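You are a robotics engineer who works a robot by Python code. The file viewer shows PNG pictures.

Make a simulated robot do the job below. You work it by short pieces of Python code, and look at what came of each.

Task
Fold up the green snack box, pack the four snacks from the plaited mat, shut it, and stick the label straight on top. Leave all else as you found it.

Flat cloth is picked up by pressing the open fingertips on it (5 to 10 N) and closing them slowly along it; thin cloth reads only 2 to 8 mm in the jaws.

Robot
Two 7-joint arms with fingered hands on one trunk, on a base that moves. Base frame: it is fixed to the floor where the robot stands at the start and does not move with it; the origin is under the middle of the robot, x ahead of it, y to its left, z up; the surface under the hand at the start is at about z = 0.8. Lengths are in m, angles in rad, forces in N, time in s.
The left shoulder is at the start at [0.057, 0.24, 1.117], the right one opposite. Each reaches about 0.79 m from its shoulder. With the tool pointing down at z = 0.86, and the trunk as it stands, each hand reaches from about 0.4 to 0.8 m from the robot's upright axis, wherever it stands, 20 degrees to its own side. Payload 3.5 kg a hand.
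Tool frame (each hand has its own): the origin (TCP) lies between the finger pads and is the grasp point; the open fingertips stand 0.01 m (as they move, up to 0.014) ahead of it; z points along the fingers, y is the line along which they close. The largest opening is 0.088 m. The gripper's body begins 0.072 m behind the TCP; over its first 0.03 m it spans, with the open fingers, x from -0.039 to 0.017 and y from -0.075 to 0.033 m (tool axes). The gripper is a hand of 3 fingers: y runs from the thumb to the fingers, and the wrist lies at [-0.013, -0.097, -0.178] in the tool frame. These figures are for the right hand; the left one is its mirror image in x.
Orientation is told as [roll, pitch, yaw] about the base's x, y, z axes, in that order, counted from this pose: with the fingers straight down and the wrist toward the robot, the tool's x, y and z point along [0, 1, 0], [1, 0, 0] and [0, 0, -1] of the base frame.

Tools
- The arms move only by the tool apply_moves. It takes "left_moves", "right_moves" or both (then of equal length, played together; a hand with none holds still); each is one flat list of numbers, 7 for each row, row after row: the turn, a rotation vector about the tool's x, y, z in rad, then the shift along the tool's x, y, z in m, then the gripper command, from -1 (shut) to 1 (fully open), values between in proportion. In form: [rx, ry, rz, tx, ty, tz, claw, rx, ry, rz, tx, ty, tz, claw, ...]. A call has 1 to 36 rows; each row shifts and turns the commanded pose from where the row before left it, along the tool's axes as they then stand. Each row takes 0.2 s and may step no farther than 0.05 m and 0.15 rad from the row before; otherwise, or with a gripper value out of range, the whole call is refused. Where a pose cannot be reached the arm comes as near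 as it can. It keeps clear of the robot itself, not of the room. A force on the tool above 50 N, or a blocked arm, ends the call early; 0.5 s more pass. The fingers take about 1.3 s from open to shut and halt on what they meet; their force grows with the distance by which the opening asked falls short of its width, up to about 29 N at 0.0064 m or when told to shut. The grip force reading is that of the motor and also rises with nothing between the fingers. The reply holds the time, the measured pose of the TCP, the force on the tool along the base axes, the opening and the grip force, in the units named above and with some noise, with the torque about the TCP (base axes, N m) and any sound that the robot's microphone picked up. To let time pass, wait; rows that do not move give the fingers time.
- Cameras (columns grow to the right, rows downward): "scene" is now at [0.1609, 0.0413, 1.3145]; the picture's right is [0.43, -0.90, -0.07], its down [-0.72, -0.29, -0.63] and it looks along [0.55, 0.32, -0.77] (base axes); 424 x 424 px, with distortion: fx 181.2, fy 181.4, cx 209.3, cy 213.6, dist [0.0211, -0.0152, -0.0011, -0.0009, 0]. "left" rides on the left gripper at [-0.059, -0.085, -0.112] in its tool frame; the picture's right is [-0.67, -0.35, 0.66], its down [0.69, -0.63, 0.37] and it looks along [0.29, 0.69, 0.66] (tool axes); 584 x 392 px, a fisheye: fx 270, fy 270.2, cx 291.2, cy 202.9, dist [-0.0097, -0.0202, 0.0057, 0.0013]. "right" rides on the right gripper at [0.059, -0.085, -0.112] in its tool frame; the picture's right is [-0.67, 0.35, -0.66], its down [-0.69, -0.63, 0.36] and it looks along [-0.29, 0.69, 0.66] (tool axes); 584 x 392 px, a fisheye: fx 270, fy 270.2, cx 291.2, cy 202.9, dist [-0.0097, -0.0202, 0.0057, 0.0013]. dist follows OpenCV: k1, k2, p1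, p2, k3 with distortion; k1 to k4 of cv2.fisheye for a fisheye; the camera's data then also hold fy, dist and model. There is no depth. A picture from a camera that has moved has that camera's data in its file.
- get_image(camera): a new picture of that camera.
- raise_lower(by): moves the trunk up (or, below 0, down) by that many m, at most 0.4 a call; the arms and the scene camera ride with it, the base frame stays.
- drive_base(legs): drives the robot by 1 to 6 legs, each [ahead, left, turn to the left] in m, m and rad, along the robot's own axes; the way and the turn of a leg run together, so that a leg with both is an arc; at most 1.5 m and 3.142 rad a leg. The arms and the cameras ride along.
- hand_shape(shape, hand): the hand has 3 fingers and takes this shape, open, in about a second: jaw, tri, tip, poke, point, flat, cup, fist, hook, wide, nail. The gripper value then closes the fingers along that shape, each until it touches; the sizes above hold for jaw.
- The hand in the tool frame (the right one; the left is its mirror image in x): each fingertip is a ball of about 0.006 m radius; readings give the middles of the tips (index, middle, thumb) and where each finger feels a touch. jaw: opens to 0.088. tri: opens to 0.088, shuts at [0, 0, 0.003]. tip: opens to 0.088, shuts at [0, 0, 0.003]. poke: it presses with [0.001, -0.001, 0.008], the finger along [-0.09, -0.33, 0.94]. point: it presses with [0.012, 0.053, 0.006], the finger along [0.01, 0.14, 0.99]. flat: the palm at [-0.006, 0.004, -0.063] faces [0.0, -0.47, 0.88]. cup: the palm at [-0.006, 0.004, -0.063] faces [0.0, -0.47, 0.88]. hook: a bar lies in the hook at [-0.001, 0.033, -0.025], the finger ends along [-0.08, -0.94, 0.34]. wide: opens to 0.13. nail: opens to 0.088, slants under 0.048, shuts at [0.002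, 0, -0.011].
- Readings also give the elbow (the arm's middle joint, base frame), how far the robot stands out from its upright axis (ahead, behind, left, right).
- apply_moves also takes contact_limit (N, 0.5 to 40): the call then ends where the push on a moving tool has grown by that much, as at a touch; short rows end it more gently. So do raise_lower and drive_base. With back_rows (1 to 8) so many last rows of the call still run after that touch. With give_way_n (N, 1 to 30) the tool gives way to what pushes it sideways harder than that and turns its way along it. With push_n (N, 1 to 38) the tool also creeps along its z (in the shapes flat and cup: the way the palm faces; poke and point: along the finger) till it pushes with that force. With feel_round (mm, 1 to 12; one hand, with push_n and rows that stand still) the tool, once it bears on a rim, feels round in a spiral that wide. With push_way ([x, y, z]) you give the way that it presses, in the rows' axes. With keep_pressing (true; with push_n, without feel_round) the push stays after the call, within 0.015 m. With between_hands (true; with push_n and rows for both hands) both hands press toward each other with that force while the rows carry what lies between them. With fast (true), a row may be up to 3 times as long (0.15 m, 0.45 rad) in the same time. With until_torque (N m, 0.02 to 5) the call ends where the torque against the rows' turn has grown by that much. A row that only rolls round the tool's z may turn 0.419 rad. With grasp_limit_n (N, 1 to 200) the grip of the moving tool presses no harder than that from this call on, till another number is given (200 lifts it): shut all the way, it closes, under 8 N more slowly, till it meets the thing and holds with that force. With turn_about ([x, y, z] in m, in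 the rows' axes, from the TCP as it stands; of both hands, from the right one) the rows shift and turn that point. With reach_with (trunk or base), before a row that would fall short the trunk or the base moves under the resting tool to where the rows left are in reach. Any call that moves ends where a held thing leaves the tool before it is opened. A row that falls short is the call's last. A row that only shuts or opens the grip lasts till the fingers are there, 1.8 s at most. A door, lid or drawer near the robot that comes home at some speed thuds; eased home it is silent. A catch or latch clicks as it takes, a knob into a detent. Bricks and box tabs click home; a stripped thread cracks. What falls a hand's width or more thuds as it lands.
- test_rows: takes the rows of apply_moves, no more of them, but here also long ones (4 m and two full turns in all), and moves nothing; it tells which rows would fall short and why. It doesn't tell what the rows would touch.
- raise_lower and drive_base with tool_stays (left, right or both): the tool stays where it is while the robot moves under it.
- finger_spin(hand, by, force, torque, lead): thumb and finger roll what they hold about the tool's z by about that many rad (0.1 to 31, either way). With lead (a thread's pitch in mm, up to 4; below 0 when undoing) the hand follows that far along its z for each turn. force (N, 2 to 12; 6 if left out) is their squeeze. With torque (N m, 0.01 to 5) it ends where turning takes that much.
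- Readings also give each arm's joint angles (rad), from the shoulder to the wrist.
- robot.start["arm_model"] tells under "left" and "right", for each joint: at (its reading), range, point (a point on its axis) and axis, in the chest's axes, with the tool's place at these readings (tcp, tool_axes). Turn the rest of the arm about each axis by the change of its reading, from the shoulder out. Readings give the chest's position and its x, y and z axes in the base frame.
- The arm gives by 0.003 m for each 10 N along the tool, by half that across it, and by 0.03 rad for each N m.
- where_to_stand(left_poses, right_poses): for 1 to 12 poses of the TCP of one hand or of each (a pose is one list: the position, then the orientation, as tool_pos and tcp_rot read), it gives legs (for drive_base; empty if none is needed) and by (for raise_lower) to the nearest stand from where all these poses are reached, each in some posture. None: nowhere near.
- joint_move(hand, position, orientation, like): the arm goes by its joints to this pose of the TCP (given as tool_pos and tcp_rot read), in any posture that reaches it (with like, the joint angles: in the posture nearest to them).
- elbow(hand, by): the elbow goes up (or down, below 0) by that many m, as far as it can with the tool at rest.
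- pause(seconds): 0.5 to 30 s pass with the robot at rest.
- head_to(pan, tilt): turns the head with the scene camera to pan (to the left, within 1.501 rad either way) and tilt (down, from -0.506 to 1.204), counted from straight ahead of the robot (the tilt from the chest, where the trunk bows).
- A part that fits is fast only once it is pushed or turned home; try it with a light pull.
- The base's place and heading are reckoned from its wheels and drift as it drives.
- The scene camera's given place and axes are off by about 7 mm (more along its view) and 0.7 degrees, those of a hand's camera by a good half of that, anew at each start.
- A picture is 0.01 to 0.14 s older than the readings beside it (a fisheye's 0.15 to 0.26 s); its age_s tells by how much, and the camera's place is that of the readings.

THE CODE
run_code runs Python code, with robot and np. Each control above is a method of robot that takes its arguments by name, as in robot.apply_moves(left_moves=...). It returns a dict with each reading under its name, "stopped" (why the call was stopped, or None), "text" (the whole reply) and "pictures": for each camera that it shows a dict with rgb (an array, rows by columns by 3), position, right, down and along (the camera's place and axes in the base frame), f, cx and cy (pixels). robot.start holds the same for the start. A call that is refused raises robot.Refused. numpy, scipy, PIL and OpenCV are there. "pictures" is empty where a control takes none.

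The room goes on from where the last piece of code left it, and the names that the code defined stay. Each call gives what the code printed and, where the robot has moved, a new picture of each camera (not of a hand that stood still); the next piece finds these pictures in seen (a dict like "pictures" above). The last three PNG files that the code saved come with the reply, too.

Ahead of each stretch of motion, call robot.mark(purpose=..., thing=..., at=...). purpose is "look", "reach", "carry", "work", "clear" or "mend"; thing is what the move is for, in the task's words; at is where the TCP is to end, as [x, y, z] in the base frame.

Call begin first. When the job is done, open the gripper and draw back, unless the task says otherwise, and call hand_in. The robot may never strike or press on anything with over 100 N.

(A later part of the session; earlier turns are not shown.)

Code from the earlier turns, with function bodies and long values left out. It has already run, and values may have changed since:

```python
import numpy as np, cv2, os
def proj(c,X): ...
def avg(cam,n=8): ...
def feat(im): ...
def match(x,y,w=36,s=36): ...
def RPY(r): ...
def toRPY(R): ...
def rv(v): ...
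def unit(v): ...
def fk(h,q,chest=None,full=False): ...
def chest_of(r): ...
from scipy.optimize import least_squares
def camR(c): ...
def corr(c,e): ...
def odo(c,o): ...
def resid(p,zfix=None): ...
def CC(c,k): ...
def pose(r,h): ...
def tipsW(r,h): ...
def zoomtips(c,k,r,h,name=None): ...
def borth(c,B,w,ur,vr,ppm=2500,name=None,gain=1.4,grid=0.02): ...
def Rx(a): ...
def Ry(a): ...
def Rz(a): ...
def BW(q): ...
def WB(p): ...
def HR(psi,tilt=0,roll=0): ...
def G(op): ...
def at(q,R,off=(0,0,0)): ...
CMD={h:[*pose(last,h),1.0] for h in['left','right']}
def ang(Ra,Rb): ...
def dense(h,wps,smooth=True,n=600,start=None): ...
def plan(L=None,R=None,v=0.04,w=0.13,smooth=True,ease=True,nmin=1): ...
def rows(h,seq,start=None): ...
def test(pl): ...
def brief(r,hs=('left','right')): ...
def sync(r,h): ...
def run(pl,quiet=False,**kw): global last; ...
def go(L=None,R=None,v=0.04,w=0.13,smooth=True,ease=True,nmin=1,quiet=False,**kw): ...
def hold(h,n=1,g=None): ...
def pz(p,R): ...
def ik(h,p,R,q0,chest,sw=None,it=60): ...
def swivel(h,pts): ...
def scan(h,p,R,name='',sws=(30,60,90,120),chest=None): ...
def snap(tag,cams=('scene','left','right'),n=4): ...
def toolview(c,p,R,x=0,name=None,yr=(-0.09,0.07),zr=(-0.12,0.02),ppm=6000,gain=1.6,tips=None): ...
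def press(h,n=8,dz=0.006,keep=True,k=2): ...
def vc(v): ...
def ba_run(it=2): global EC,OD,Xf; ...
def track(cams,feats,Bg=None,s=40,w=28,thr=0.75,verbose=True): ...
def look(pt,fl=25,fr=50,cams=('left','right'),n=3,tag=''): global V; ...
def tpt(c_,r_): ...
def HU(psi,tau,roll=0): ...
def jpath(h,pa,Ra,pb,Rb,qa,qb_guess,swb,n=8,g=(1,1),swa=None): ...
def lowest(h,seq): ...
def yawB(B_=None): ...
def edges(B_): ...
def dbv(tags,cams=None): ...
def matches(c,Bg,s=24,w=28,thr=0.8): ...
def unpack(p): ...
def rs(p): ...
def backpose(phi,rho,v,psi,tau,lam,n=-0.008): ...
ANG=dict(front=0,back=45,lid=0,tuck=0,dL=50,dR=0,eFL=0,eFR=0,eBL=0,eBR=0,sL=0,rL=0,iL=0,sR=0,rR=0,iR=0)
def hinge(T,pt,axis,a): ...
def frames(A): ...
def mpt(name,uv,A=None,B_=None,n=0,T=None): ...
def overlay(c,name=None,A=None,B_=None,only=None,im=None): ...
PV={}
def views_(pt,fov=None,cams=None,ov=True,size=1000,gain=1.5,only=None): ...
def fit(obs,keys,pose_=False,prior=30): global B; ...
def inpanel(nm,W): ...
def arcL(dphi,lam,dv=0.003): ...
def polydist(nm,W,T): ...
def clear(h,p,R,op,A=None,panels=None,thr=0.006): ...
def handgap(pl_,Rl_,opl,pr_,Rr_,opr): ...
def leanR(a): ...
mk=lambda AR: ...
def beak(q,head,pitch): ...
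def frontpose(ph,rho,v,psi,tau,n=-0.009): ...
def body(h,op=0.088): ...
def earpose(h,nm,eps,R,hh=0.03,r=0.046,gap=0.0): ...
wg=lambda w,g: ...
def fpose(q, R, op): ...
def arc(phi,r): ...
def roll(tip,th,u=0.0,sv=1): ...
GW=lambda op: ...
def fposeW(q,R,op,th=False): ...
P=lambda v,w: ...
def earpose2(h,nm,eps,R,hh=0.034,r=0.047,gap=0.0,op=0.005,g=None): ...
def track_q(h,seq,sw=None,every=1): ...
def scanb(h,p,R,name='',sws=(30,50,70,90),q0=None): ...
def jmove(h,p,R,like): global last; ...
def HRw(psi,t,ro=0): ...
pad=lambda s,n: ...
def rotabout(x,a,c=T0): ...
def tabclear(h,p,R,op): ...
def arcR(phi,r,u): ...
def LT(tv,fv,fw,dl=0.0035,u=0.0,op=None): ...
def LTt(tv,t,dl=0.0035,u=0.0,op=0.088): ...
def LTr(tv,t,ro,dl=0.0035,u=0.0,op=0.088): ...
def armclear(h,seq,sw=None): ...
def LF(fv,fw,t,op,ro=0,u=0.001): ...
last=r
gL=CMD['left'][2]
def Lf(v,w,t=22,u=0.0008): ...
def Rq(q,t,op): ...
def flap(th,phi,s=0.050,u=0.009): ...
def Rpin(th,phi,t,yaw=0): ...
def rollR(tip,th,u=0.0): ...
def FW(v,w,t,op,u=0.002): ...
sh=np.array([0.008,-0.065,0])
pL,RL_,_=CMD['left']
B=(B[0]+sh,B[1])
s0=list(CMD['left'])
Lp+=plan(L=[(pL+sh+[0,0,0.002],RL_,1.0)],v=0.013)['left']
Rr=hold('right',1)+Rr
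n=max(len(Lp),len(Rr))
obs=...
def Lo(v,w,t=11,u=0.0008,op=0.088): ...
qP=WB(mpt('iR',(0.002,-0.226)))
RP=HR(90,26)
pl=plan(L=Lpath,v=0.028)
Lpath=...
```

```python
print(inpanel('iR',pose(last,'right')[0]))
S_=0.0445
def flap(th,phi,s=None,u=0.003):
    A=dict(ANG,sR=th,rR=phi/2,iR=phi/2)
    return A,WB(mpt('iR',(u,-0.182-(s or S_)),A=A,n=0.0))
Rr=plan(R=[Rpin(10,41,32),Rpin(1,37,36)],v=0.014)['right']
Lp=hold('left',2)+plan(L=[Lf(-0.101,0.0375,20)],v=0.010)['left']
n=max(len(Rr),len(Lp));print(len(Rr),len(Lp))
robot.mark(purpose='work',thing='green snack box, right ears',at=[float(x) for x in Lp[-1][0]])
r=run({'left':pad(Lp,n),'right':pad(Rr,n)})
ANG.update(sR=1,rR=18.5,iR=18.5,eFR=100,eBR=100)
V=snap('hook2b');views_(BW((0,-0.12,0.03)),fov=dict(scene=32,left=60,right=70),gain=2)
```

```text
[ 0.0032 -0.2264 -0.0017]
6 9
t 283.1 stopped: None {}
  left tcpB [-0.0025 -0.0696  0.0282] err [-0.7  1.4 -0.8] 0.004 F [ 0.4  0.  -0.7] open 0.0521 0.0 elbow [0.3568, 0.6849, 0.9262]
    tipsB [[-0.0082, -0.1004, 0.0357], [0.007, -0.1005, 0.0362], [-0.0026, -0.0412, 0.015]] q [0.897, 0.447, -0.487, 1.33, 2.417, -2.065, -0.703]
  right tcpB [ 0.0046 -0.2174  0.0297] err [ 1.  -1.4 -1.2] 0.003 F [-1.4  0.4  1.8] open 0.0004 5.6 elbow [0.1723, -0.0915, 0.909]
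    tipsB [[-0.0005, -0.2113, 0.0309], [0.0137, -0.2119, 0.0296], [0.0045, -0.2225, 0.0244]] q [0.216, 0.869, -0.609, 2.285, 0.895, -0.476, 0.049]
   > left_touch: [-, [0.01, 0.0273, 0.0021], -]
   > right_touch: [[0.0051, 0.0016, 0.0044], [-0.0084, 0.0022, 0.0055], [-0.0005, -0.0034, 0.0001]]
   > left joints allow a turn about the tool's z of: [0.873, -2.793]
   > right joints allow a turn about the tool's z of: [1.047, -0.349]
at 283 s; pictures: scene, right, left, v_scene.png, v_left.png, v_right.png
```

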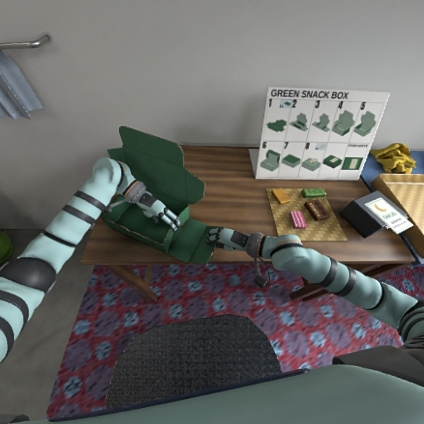

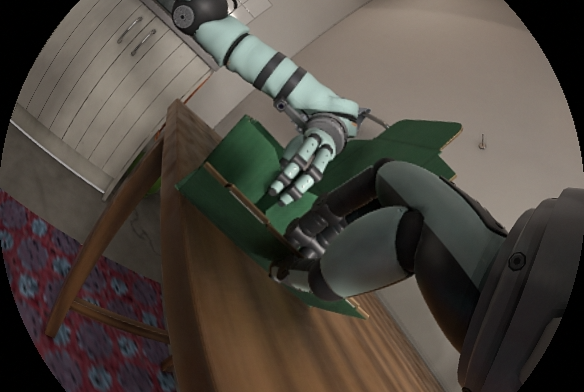

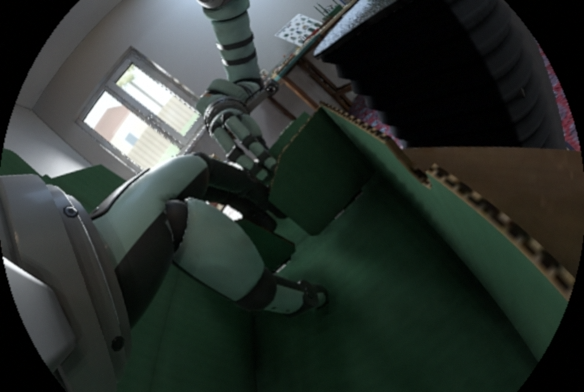

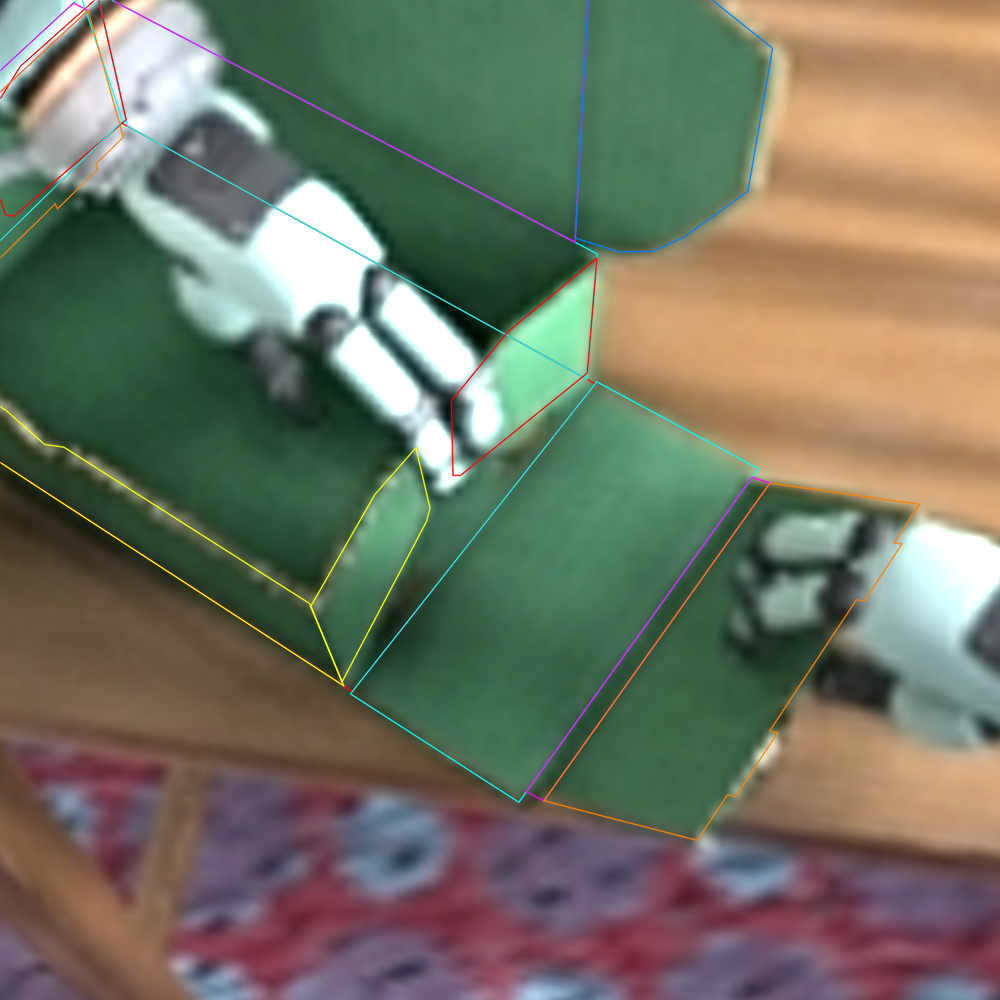

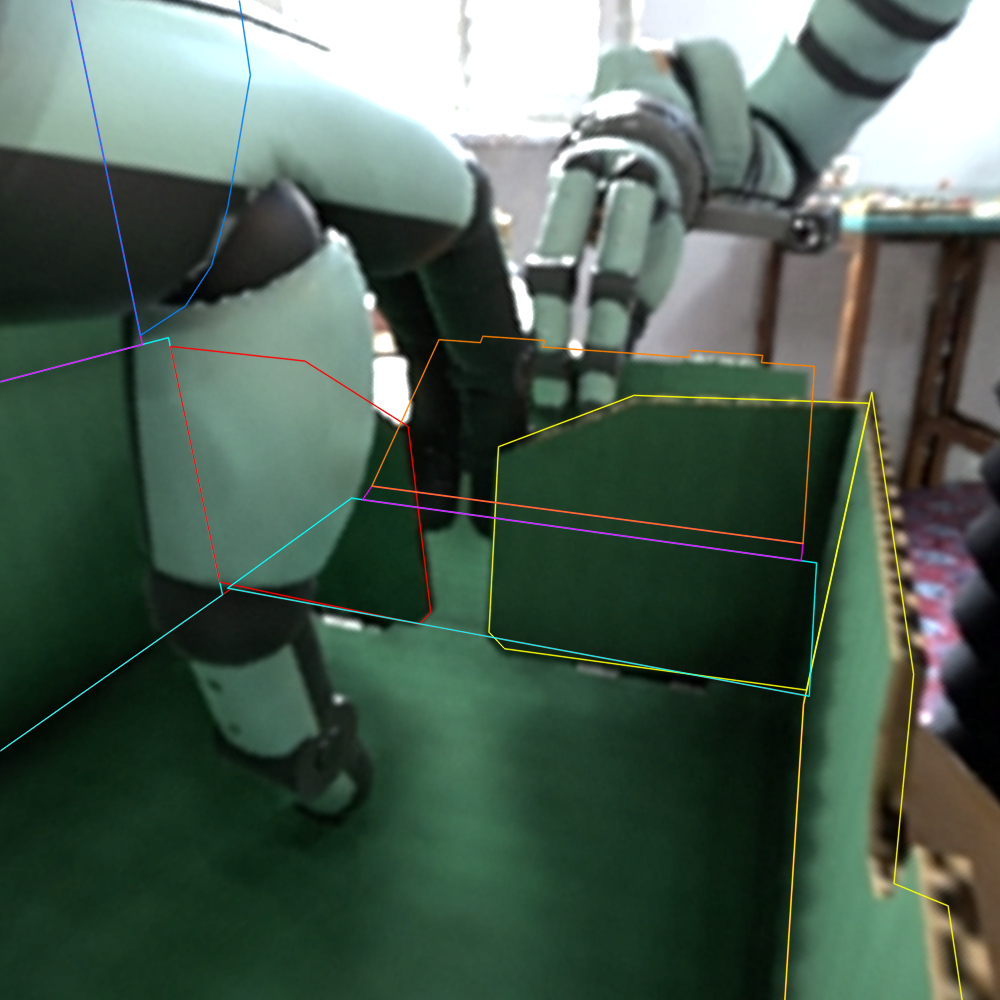

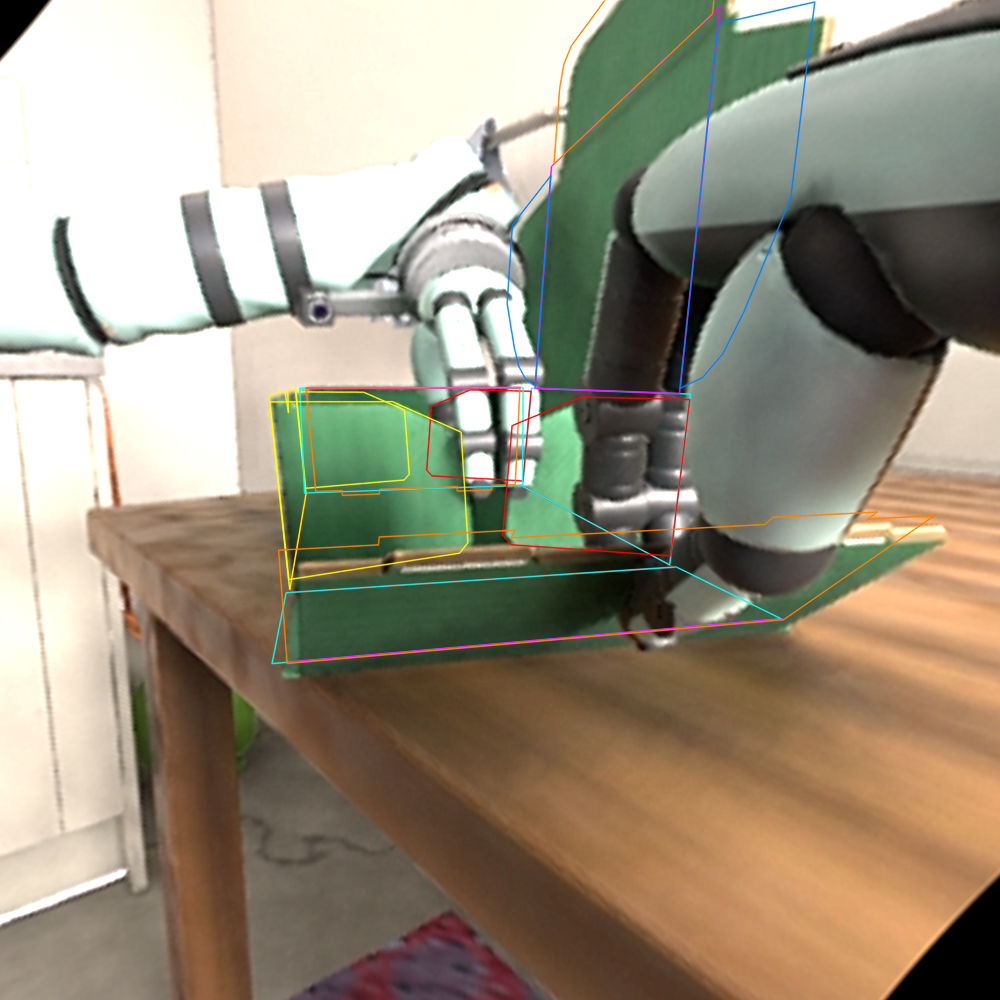

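```python
robot.mark(purpose='work',thing='green snack box, right side wall',at=[float(x) for x in Rpin(55,38,10)[0]])
p0,RLp,_=CMD['left'];p0=p0.copy()
r=run({'left':[(p0+[0,0,-0.006],RLp,gL),(p0+[0,0,-0.011],RLp,gL),(p0+[0,0,-0.0125],RLp,gL)]})
if r['left_contact_force'][2]>8:
    r=go(R=[Rpin(12,38,34),Rpin(26,38,26),Rpin(40,38,18),Rpin(55,38,10)],v=0.018)
    robot.mark(purpose='reach',thing='green snack box (hold the floor down)',at=[float(x) for x in BW((-0.005,0.04,0.006))])
    r=go(L=[Lf(-0.102,0.042,20),Lf(-0.105,0.074,19),Lf(-0.080,0.084,14),(BW((-0.004,0.012,0.060)),HR(-90,5),0.9),(BW((-0.005,0.028,0.040)),HR(-90,1.2),1.0)],v=0.024)
    brief(r,('right',))
ANG.update(sR=52,eFR=88,eBR=88)
V=snap('hover2');views_(BW((0,-0.06,0.03)),fov=dict(scene=40,left=80,right=70),gain=2)
```

```text
t 284.2 stopped: None {}
  left tcpB [-0.0005 -0.0705  0.0207] err [ 0.5 -0.5  4.2] 0.012 F [-1.   3.8 17.8] open 0.0501 0.0 elbow [0.3567, 0.6791, 0.9283]
    tipsB [[-0.0062, -0.1014, 0.0277], [0.009, -0.1016, 0.0283], [-0.0012, -0.0423, 0.0089]] q [0.897, 0.438, -0.49, 1.311, 2.395, -2.061, -0.721]
   > left_touch: [[-0.0089, 0.031, -0.0201], [0.0096, 0.0267, 0.0013], [-0.0031, -0.033, 0.0087]]
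   > right_touch: [[0.0056, 0.0011, 0.0036], [-0.0087, 0.0024, 0.0055], [0.0, -0.0023, 0.0009]]
   > left joints allow a turn about the tool's z of: [0.873, -2.793]
t 286.2 stopped: None {}
  right tcpB [ 0.0039 -0.1479  0.1047] err [ 0.2 -1.3  0.3] 0.005 F [ 1.   0.1 -1.9] open 0.0003 6.0 elbow [0.3496, -0.0139, 0.953]
    tipsB [[-0.0012, -0.1419, 0.1031], [0.0134, -0.1423, 0.1017], [0.0038, -0.1548, 0.1023]] q [0.885, 0.691, -0.719, 2.243, 1.271, -1.489, 0.808]
   > left_touch: [-, -, [-0.0033, -0.0342, 0.0087]]
   > right_touch: [[0.0048, 0.0011, 0.0019], [-0.0093, 0.0019, 0.0031], [0.0004, -0.0017, 0.0022]]
   > right joints allow a turn about the tool's z of: [1.047, -4.887]
t 288.7 stopped: None {}
  left tcpB [-0.0055  0.0282  0.0367] err [-0.3  0.5 -3.3] 0.011 F [-0.   0.2  0. ] open 0.0803 0.2 elbow [0.3746, 0.7152, 0.9684]
    tipsB [[-0.0108, -0.021, 0.0347], [0.0035, -0.021, 0.0351], [-0.0052, 0.0775, 0.0344]] q [1.011, 0.599, -0.529, 1.306, 2.349, -2.183, -0.677]
   > right_touch: [[0.0052, 0.0013, 0.0025], [-0.0086, -0.0007, 0.0044], [0.0003, -0.0028, 0.0025]]
   > left joints allow a turn about the tool's z of: [3.142, -3.316]
t 288.7 stopped: None {}
  right tcpB [ 0.0057 -0.1447  0.1027] err [ 3.4  0.4 -1.7] 0.005 F [-0.1 -0.3  0.1] open 0.0 5.8 elbow [0.3496, -0.0139, 0.953]
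    tipsB [[0.0006, -0.1388, 0.1011], [0.016, -0.1395, 0.1001], [0.0054, -0.1503, 0.0985]] q [0.885, 0.693, -0.719, 2.248, 1.269, -1.489, 0.81]
   > right_touch: [[0.0052, 0.0013, 0.0025], [-0.0086, -0.0007, 0.0044], [0.0003, -0.0028, 0.0025]]
   > left joints allow a turn about the tool's z of: [3.142, -3.316]
at 289 s; pictures: scene, right, left, v_scene.png, v_left.png, v_right.png
```

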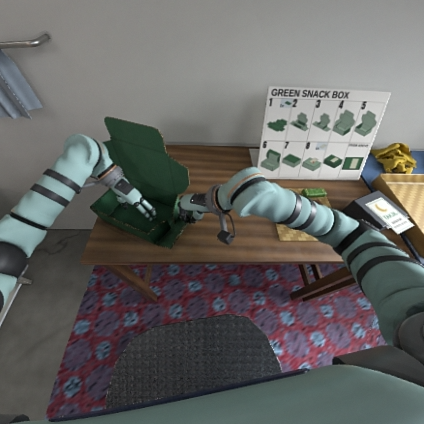

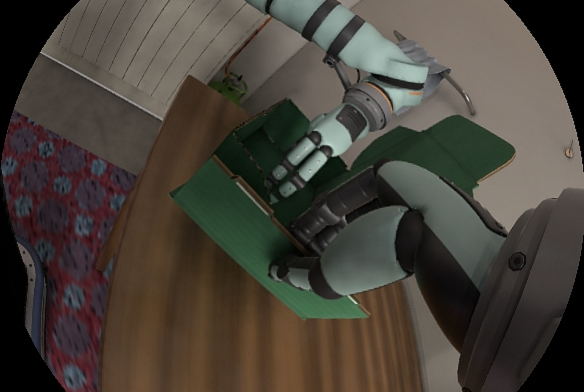

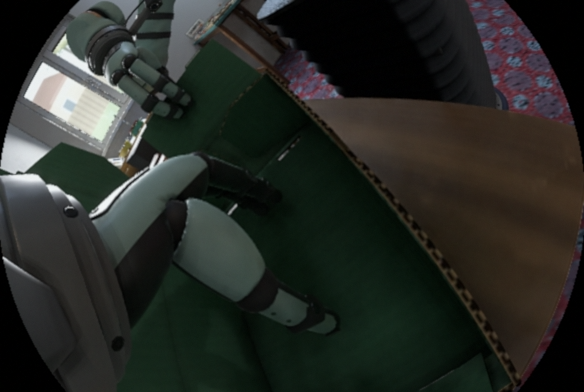

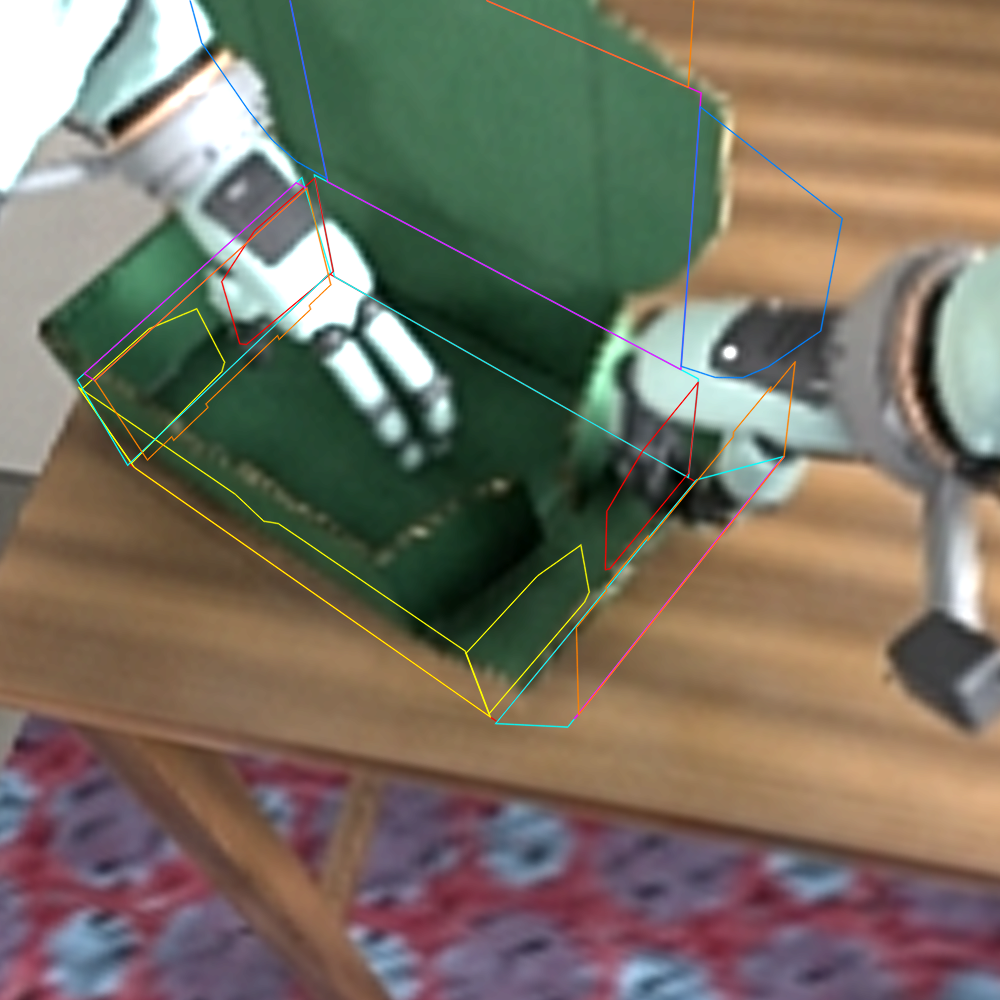

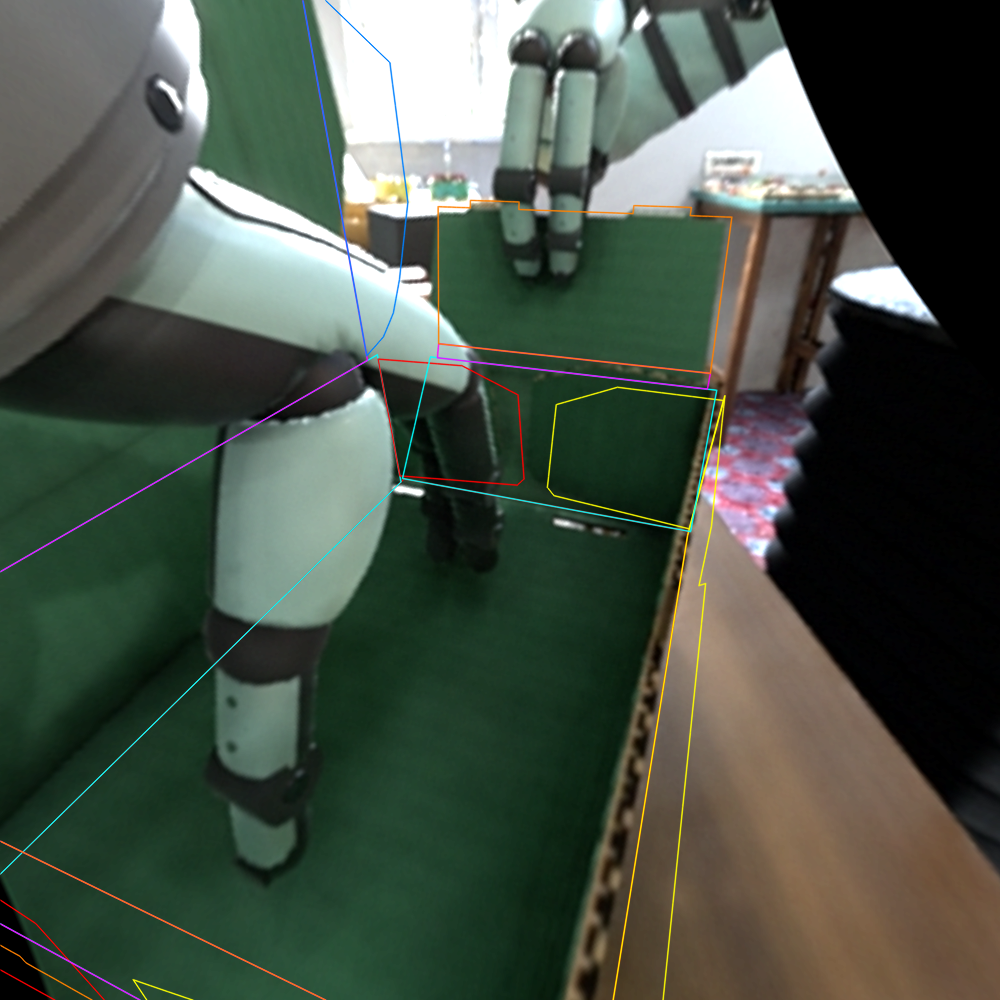

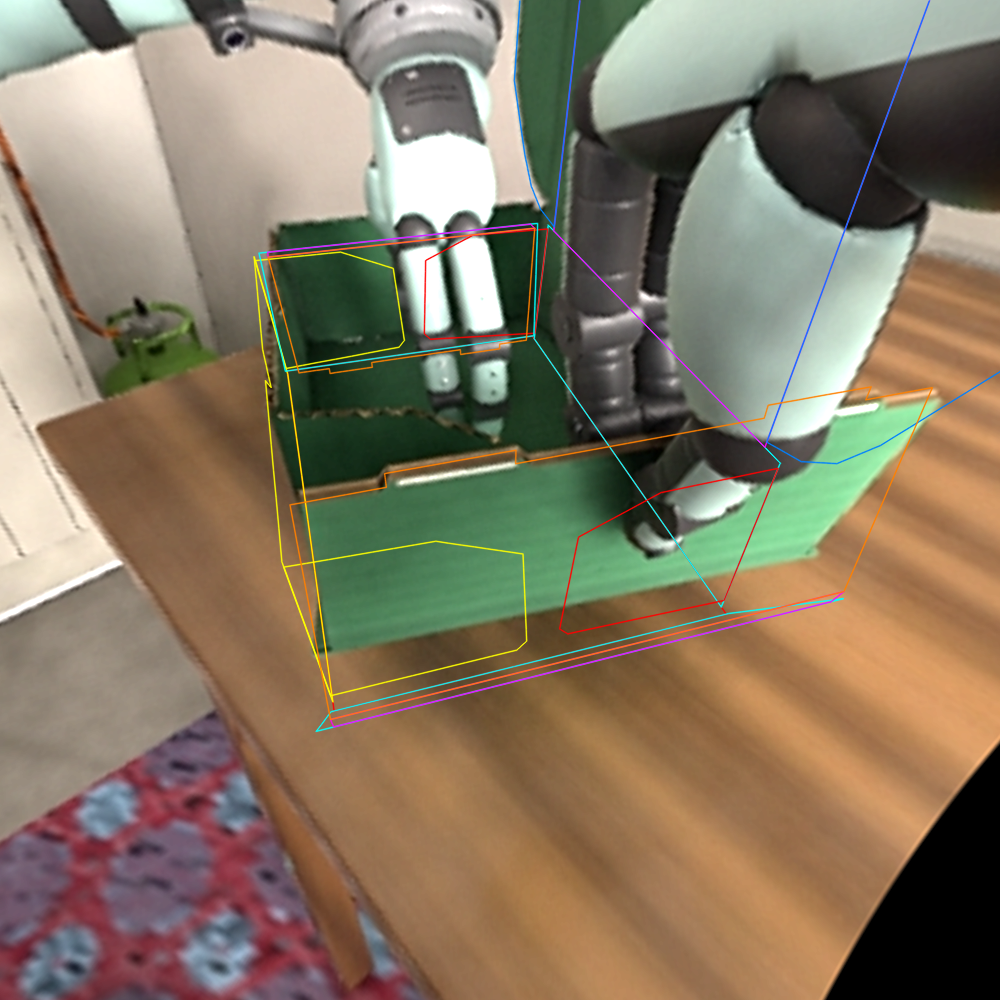

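```python
def fit6(obs,keys,prior=30,roll=True):
    a0=np.array([ANG[k] for k in keys],float);B_0=B
    def mk(p):
        A=dict(ANG);A.update(dict(zip(keys,p[:len(keys)])))
        Rf=B_0[1]@Rz(p[-2]);o=B_0[0]+np.r_[p[-4:-2]/1000,0];Rr=Rf@Rx(-p[-1]);piv=np.array([0,0.11,0])
        return A,(o+Rf@piv-Rr@piv,Rr),(o,Rf)
    def rs(p):
        A,B_,_=mk(p);T=frames(A);o=[]
        for k,nm,uv,px in obs:
            c=PV[k];W=mpt(nm,uv,B_=B_,T=T);o+=list((proj(c,W)-px)/c['f']*np.linalg.norm(W-c['position'])*1000)
        return np.r_[o,(p[:len(keys)]-a0)/prior]
    s_=least_squares(rs,np.r_[a0,0,0,0,0],loss='soft_l1',f_scale=2)
    A,Bt,Bf=mk(s_.x);print({k:round(A[k],1) for k in keys},s_.x[-4:],'res',np.round(np.linalg.norm(s_.fun[:2*len(obs)].reshape(-1,2),axis=1),1));return A,Bt,Bf
obs=[('left','iR',(-0.064,-0.2455),(727,220)),('left','iR',(0.064,-0.2455),(440,208)),('left','base',(-0.022,-0.103),(554,522)),('left','base',(-0.051,-0.103),(626,532)),('left','front',(-0.135,-0.1065),(718,372)),
('right','iR',(-0.064,-0.2455),(297,497)),('right','iR',(-0.048,-0.2485),(390,473)),('right','iR',(-0.025,-0.2485),(516,454)),('right','iR',(0.064,-0.2455),(938,393)),('right','sR',(-0.071,-0.175),(318,653)),('right','sR',(0.071,-0.175),(818,554)),('right','front',(-0.135,-0.1065),(277,415)),('right','rL',(-0.067,0.178),(277,224)),
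('scene','sR',(-0.071,-0.175),(522,690)),('scene','front',(-0.135,-0.1065),(376,560)),('scene','sL',(-0.071,0.175),(38,327)),('scene','back',(0.135,-0.1065),(626,298)),('scene','sR',(-0.071,-0.11),(420,630))]
A_,Bt,Bf=fit6(obs,['sR','iR'])
ANG.update(A_);B=Bt
views_(BW((0,-0.09,0.03)),fov=dict(scene=34,left=55,right=70),gain=2.2)
print(inpanel('iR',pose(last,'right')[0]));brief(last)
```

```text
{'sR': np.float64(25.2), 'iR': np.float64(26.2)} [22.6967 24.1284 -1.5237  5.4072] res [0.4 1.6 1.4 0.8 2.3 0.4 0.1 1.  0.5 1.4 1.  2.4 2.7 1.7 0.6 2.9 1.  7.4]
[ 0.0043 -0.2261  0.0037]
t 288.7 stopped: None {}
  left tcpB [-0.0115 -0.0076  0.0257] err [-0.3  0.5 -3.3] 0.011 F [-0.   0.2  0. ] open 0.0803 0.2 elbow [0.3746, 0.7152, 0.9684]
    tipsB [[-0.0155, -0.0566, 0.0191], [-0.0012, -0.0562, 0.0195], [-0.0125, 0.0417, 0.0281]] q [1.011, 0.599, -0.529, 1.306, 2.349, -2.183, -0.677]
  right tcpB [ 0.0043 -0.1856  0.0752] err [ 3.4  0.4 -1.7] 0.005 F [-0.1 -0.3  0.1] open 0.0 5.8 elbow [0.3496, -0.0139, 0.953]
    tipsB [[-0.001, -0.1797, 0.0741], [0.0144, -0.1799, 0.0731], [0.0042, -0.1908, 0.0704]] q [0.885, 0.693, -0.719, 2.248, 1.269, -1.489, 0.81]
   > right_touch: [[0.0052, 0.0013, 0.0025], [-0.0086, -0.0007, 0.0044], [0.0003, -0.0028, 0.0025]]
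   > left joints allow a turn about the tool's z of: [3.142, -3.316]
at 289 s; pictures: v_scene.png, v_left.png, v_right.png
```

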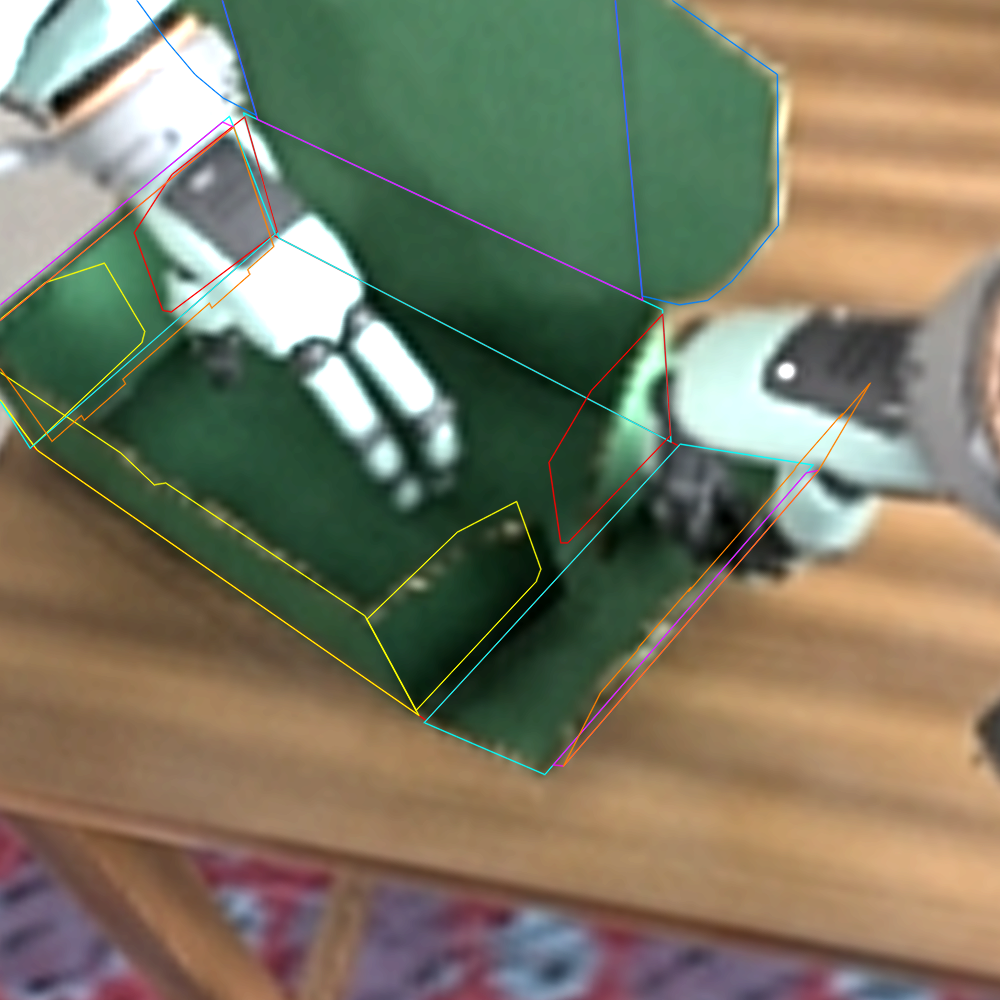

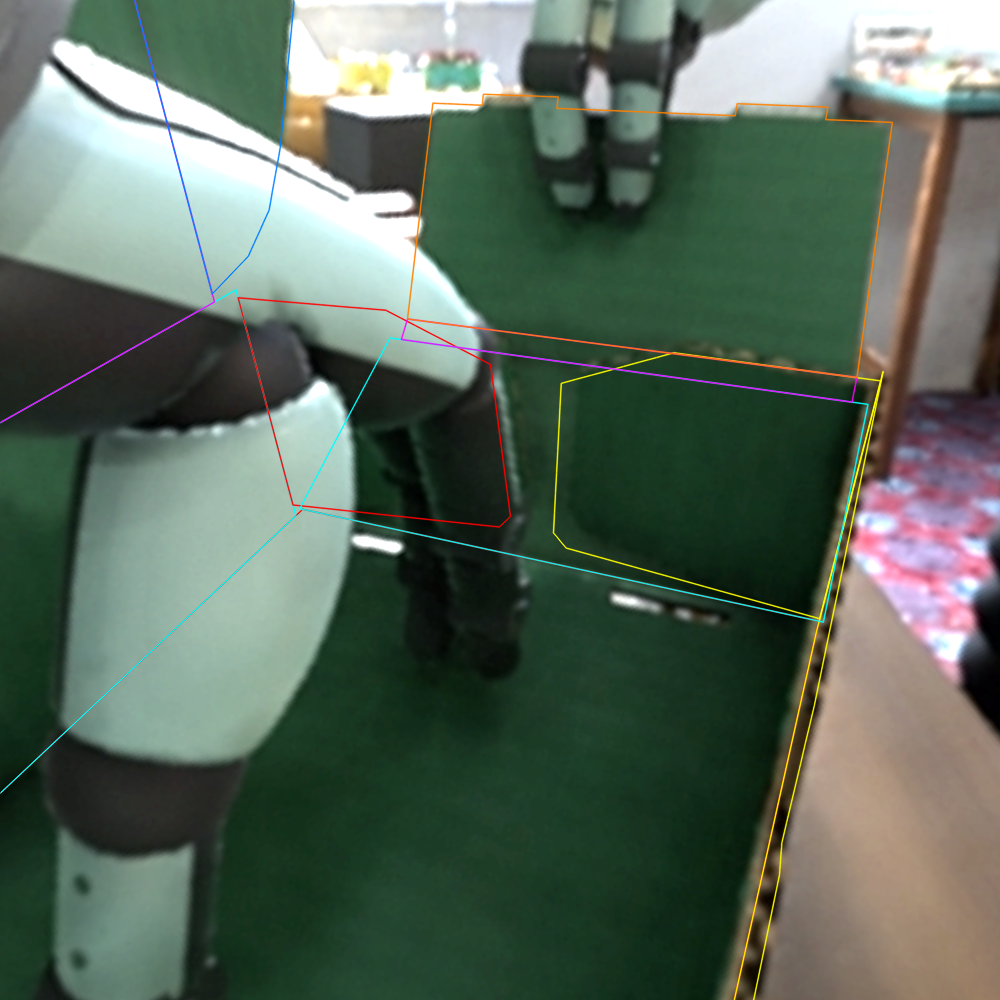

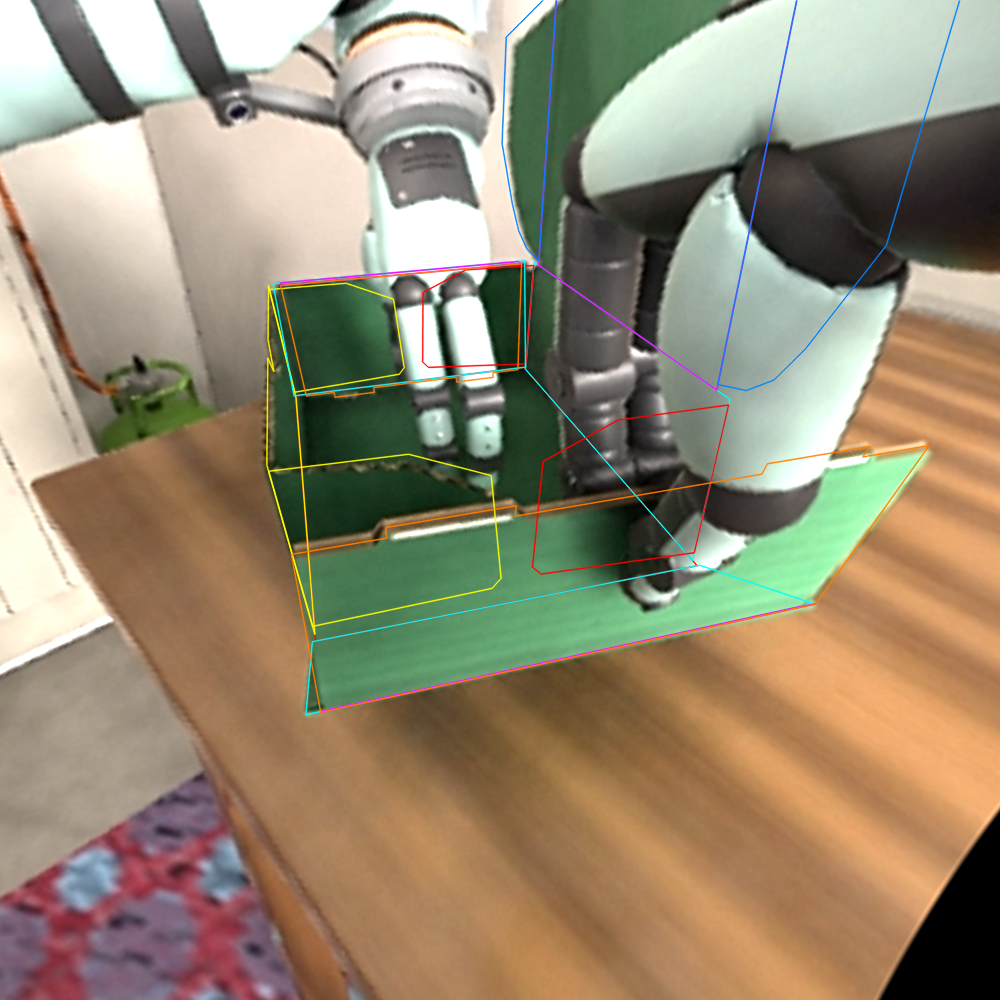

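```python
qn=WB(CMD['right'][0]);B=Bf;ANG.update(eFR=80,eBR=80)
r0=np.hypot(-qn[1]-0.11,qn[2]);b0=np.degrees(np.arctan2(qn[2],-qn[1]-0.11));print(qn,r0,b0)
def Rarc(b,r,t): return (BW(arcR(b,r,0.004)),HR(90,t),-1.0)
Rh=HR(-90,1.2)
robot.mark(purpose='reach',thing='green snack box (hold the floor down)',at=[float(x) for x in BW((-0.005,0.036,0.006))])
Lp=plan(L=[(BW((-0.005,0.033,0.030)),Rh,1.0),(BW((-0.005,0.036,0.013)),Rh,1.0)],v=0.012)['left']+[(BW((-0.005,0.036,w)),Rh,1.0) for w in(0.008,0.004,0.003)]
Rr=plan(R=[Rarc(b0+2,r0+0.001,14)],v=0.009)['right']
n=max(len(Lp),len(Rr));r=run({'left':pad(Lp,n),'right':pad(Rr,n)})
robot.mark(purpose='work',thing='green snack box, right side wall',at=[float(x) for x in Rarc(b0+20,r0+0.003,8)[0]])
for k in range(1,4):
    r=run({'right':[Rarc(b0+2+3*k-1.5,r0+0.001+0.0007*k,14-k),Rarc(b0+2+3*k,r0+0.001+0.0007*k,14-k)]},quiet=True)
    F=np.array(r['right_contact_force'])@B[1];print(k,F.round(1),r['left_contact_force'])
    if np.linalg.norm(F)>6: break
ANG.update(sR=36)
V=snap('step');views_(BW((0,-0.12,0.04)),fov=dict(scene=30,left=50,right=70),gain=2.2)
```

```text
[ 0.0017 -0.188   0.0767] 0.1093809654651474 44.503625962953606
t 291.2 stopped: None {}
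  left tcpB [-0.004   0.036   0.0081] err [ 0.8 -0.6  5.1] 0.014 F [-2.   1.  17.5] open 0.0812 0.1 elbow [0.3877, 0.7002, 0.975]
    tipsB [[-0.0093, -0.0122, 0.0067], [0.0045, -0.0148, 0.0068], [-0.0037, 0.0876, 0.0046]] q [1.051, 0.553, -0.506, 1.042, 2.311, -2.236, -0.883]
  right tcpB [ 0.0041 -0.1855  0.0798] err [ 0.4  0.3 -0.3] 0.005 F [-0.4  0.9 -3.5] open 0.0 5.9 elbow [0.3177, -0.0278, 0.9268]
    tipsB [[0.0001, -0.18, 0.078], [0.0135, -0.1806, 0.0779], [0.0038, -0.1909, 0.0752]] q [0.747, 0.691, -0.709, 2.265, 1.112, -1.372, 0.733]
   > left_touch: [-, [0.0082, 0.053, 0.0093], [-0.0015, -0.0545, 0.0051]]
   > right_touch: [[0.0043, 0.0005, 0.0042], [-0.0087, 0.0014, 0.0041], [0.0004, -0.0021, 0.0013]]
   > left joints allow a turn about the tool's z of: [2.793, -3.665]
   > right joints allow a turn about the tool's z of: [1.396, -4.712]
1 [ 1.4  1.1 -2.4] [-0.7, 3.4, 17.7]
2 [-0.3  0.9 -1.9] [-2.3, 3.0, 17.6]
3 [ 0.4  0.7 -1.9] [-2.0, 2.4, 16.3]
at 295 s; pictures: scene, right, left, v_scene.png, v_left.png, v_right.png
```

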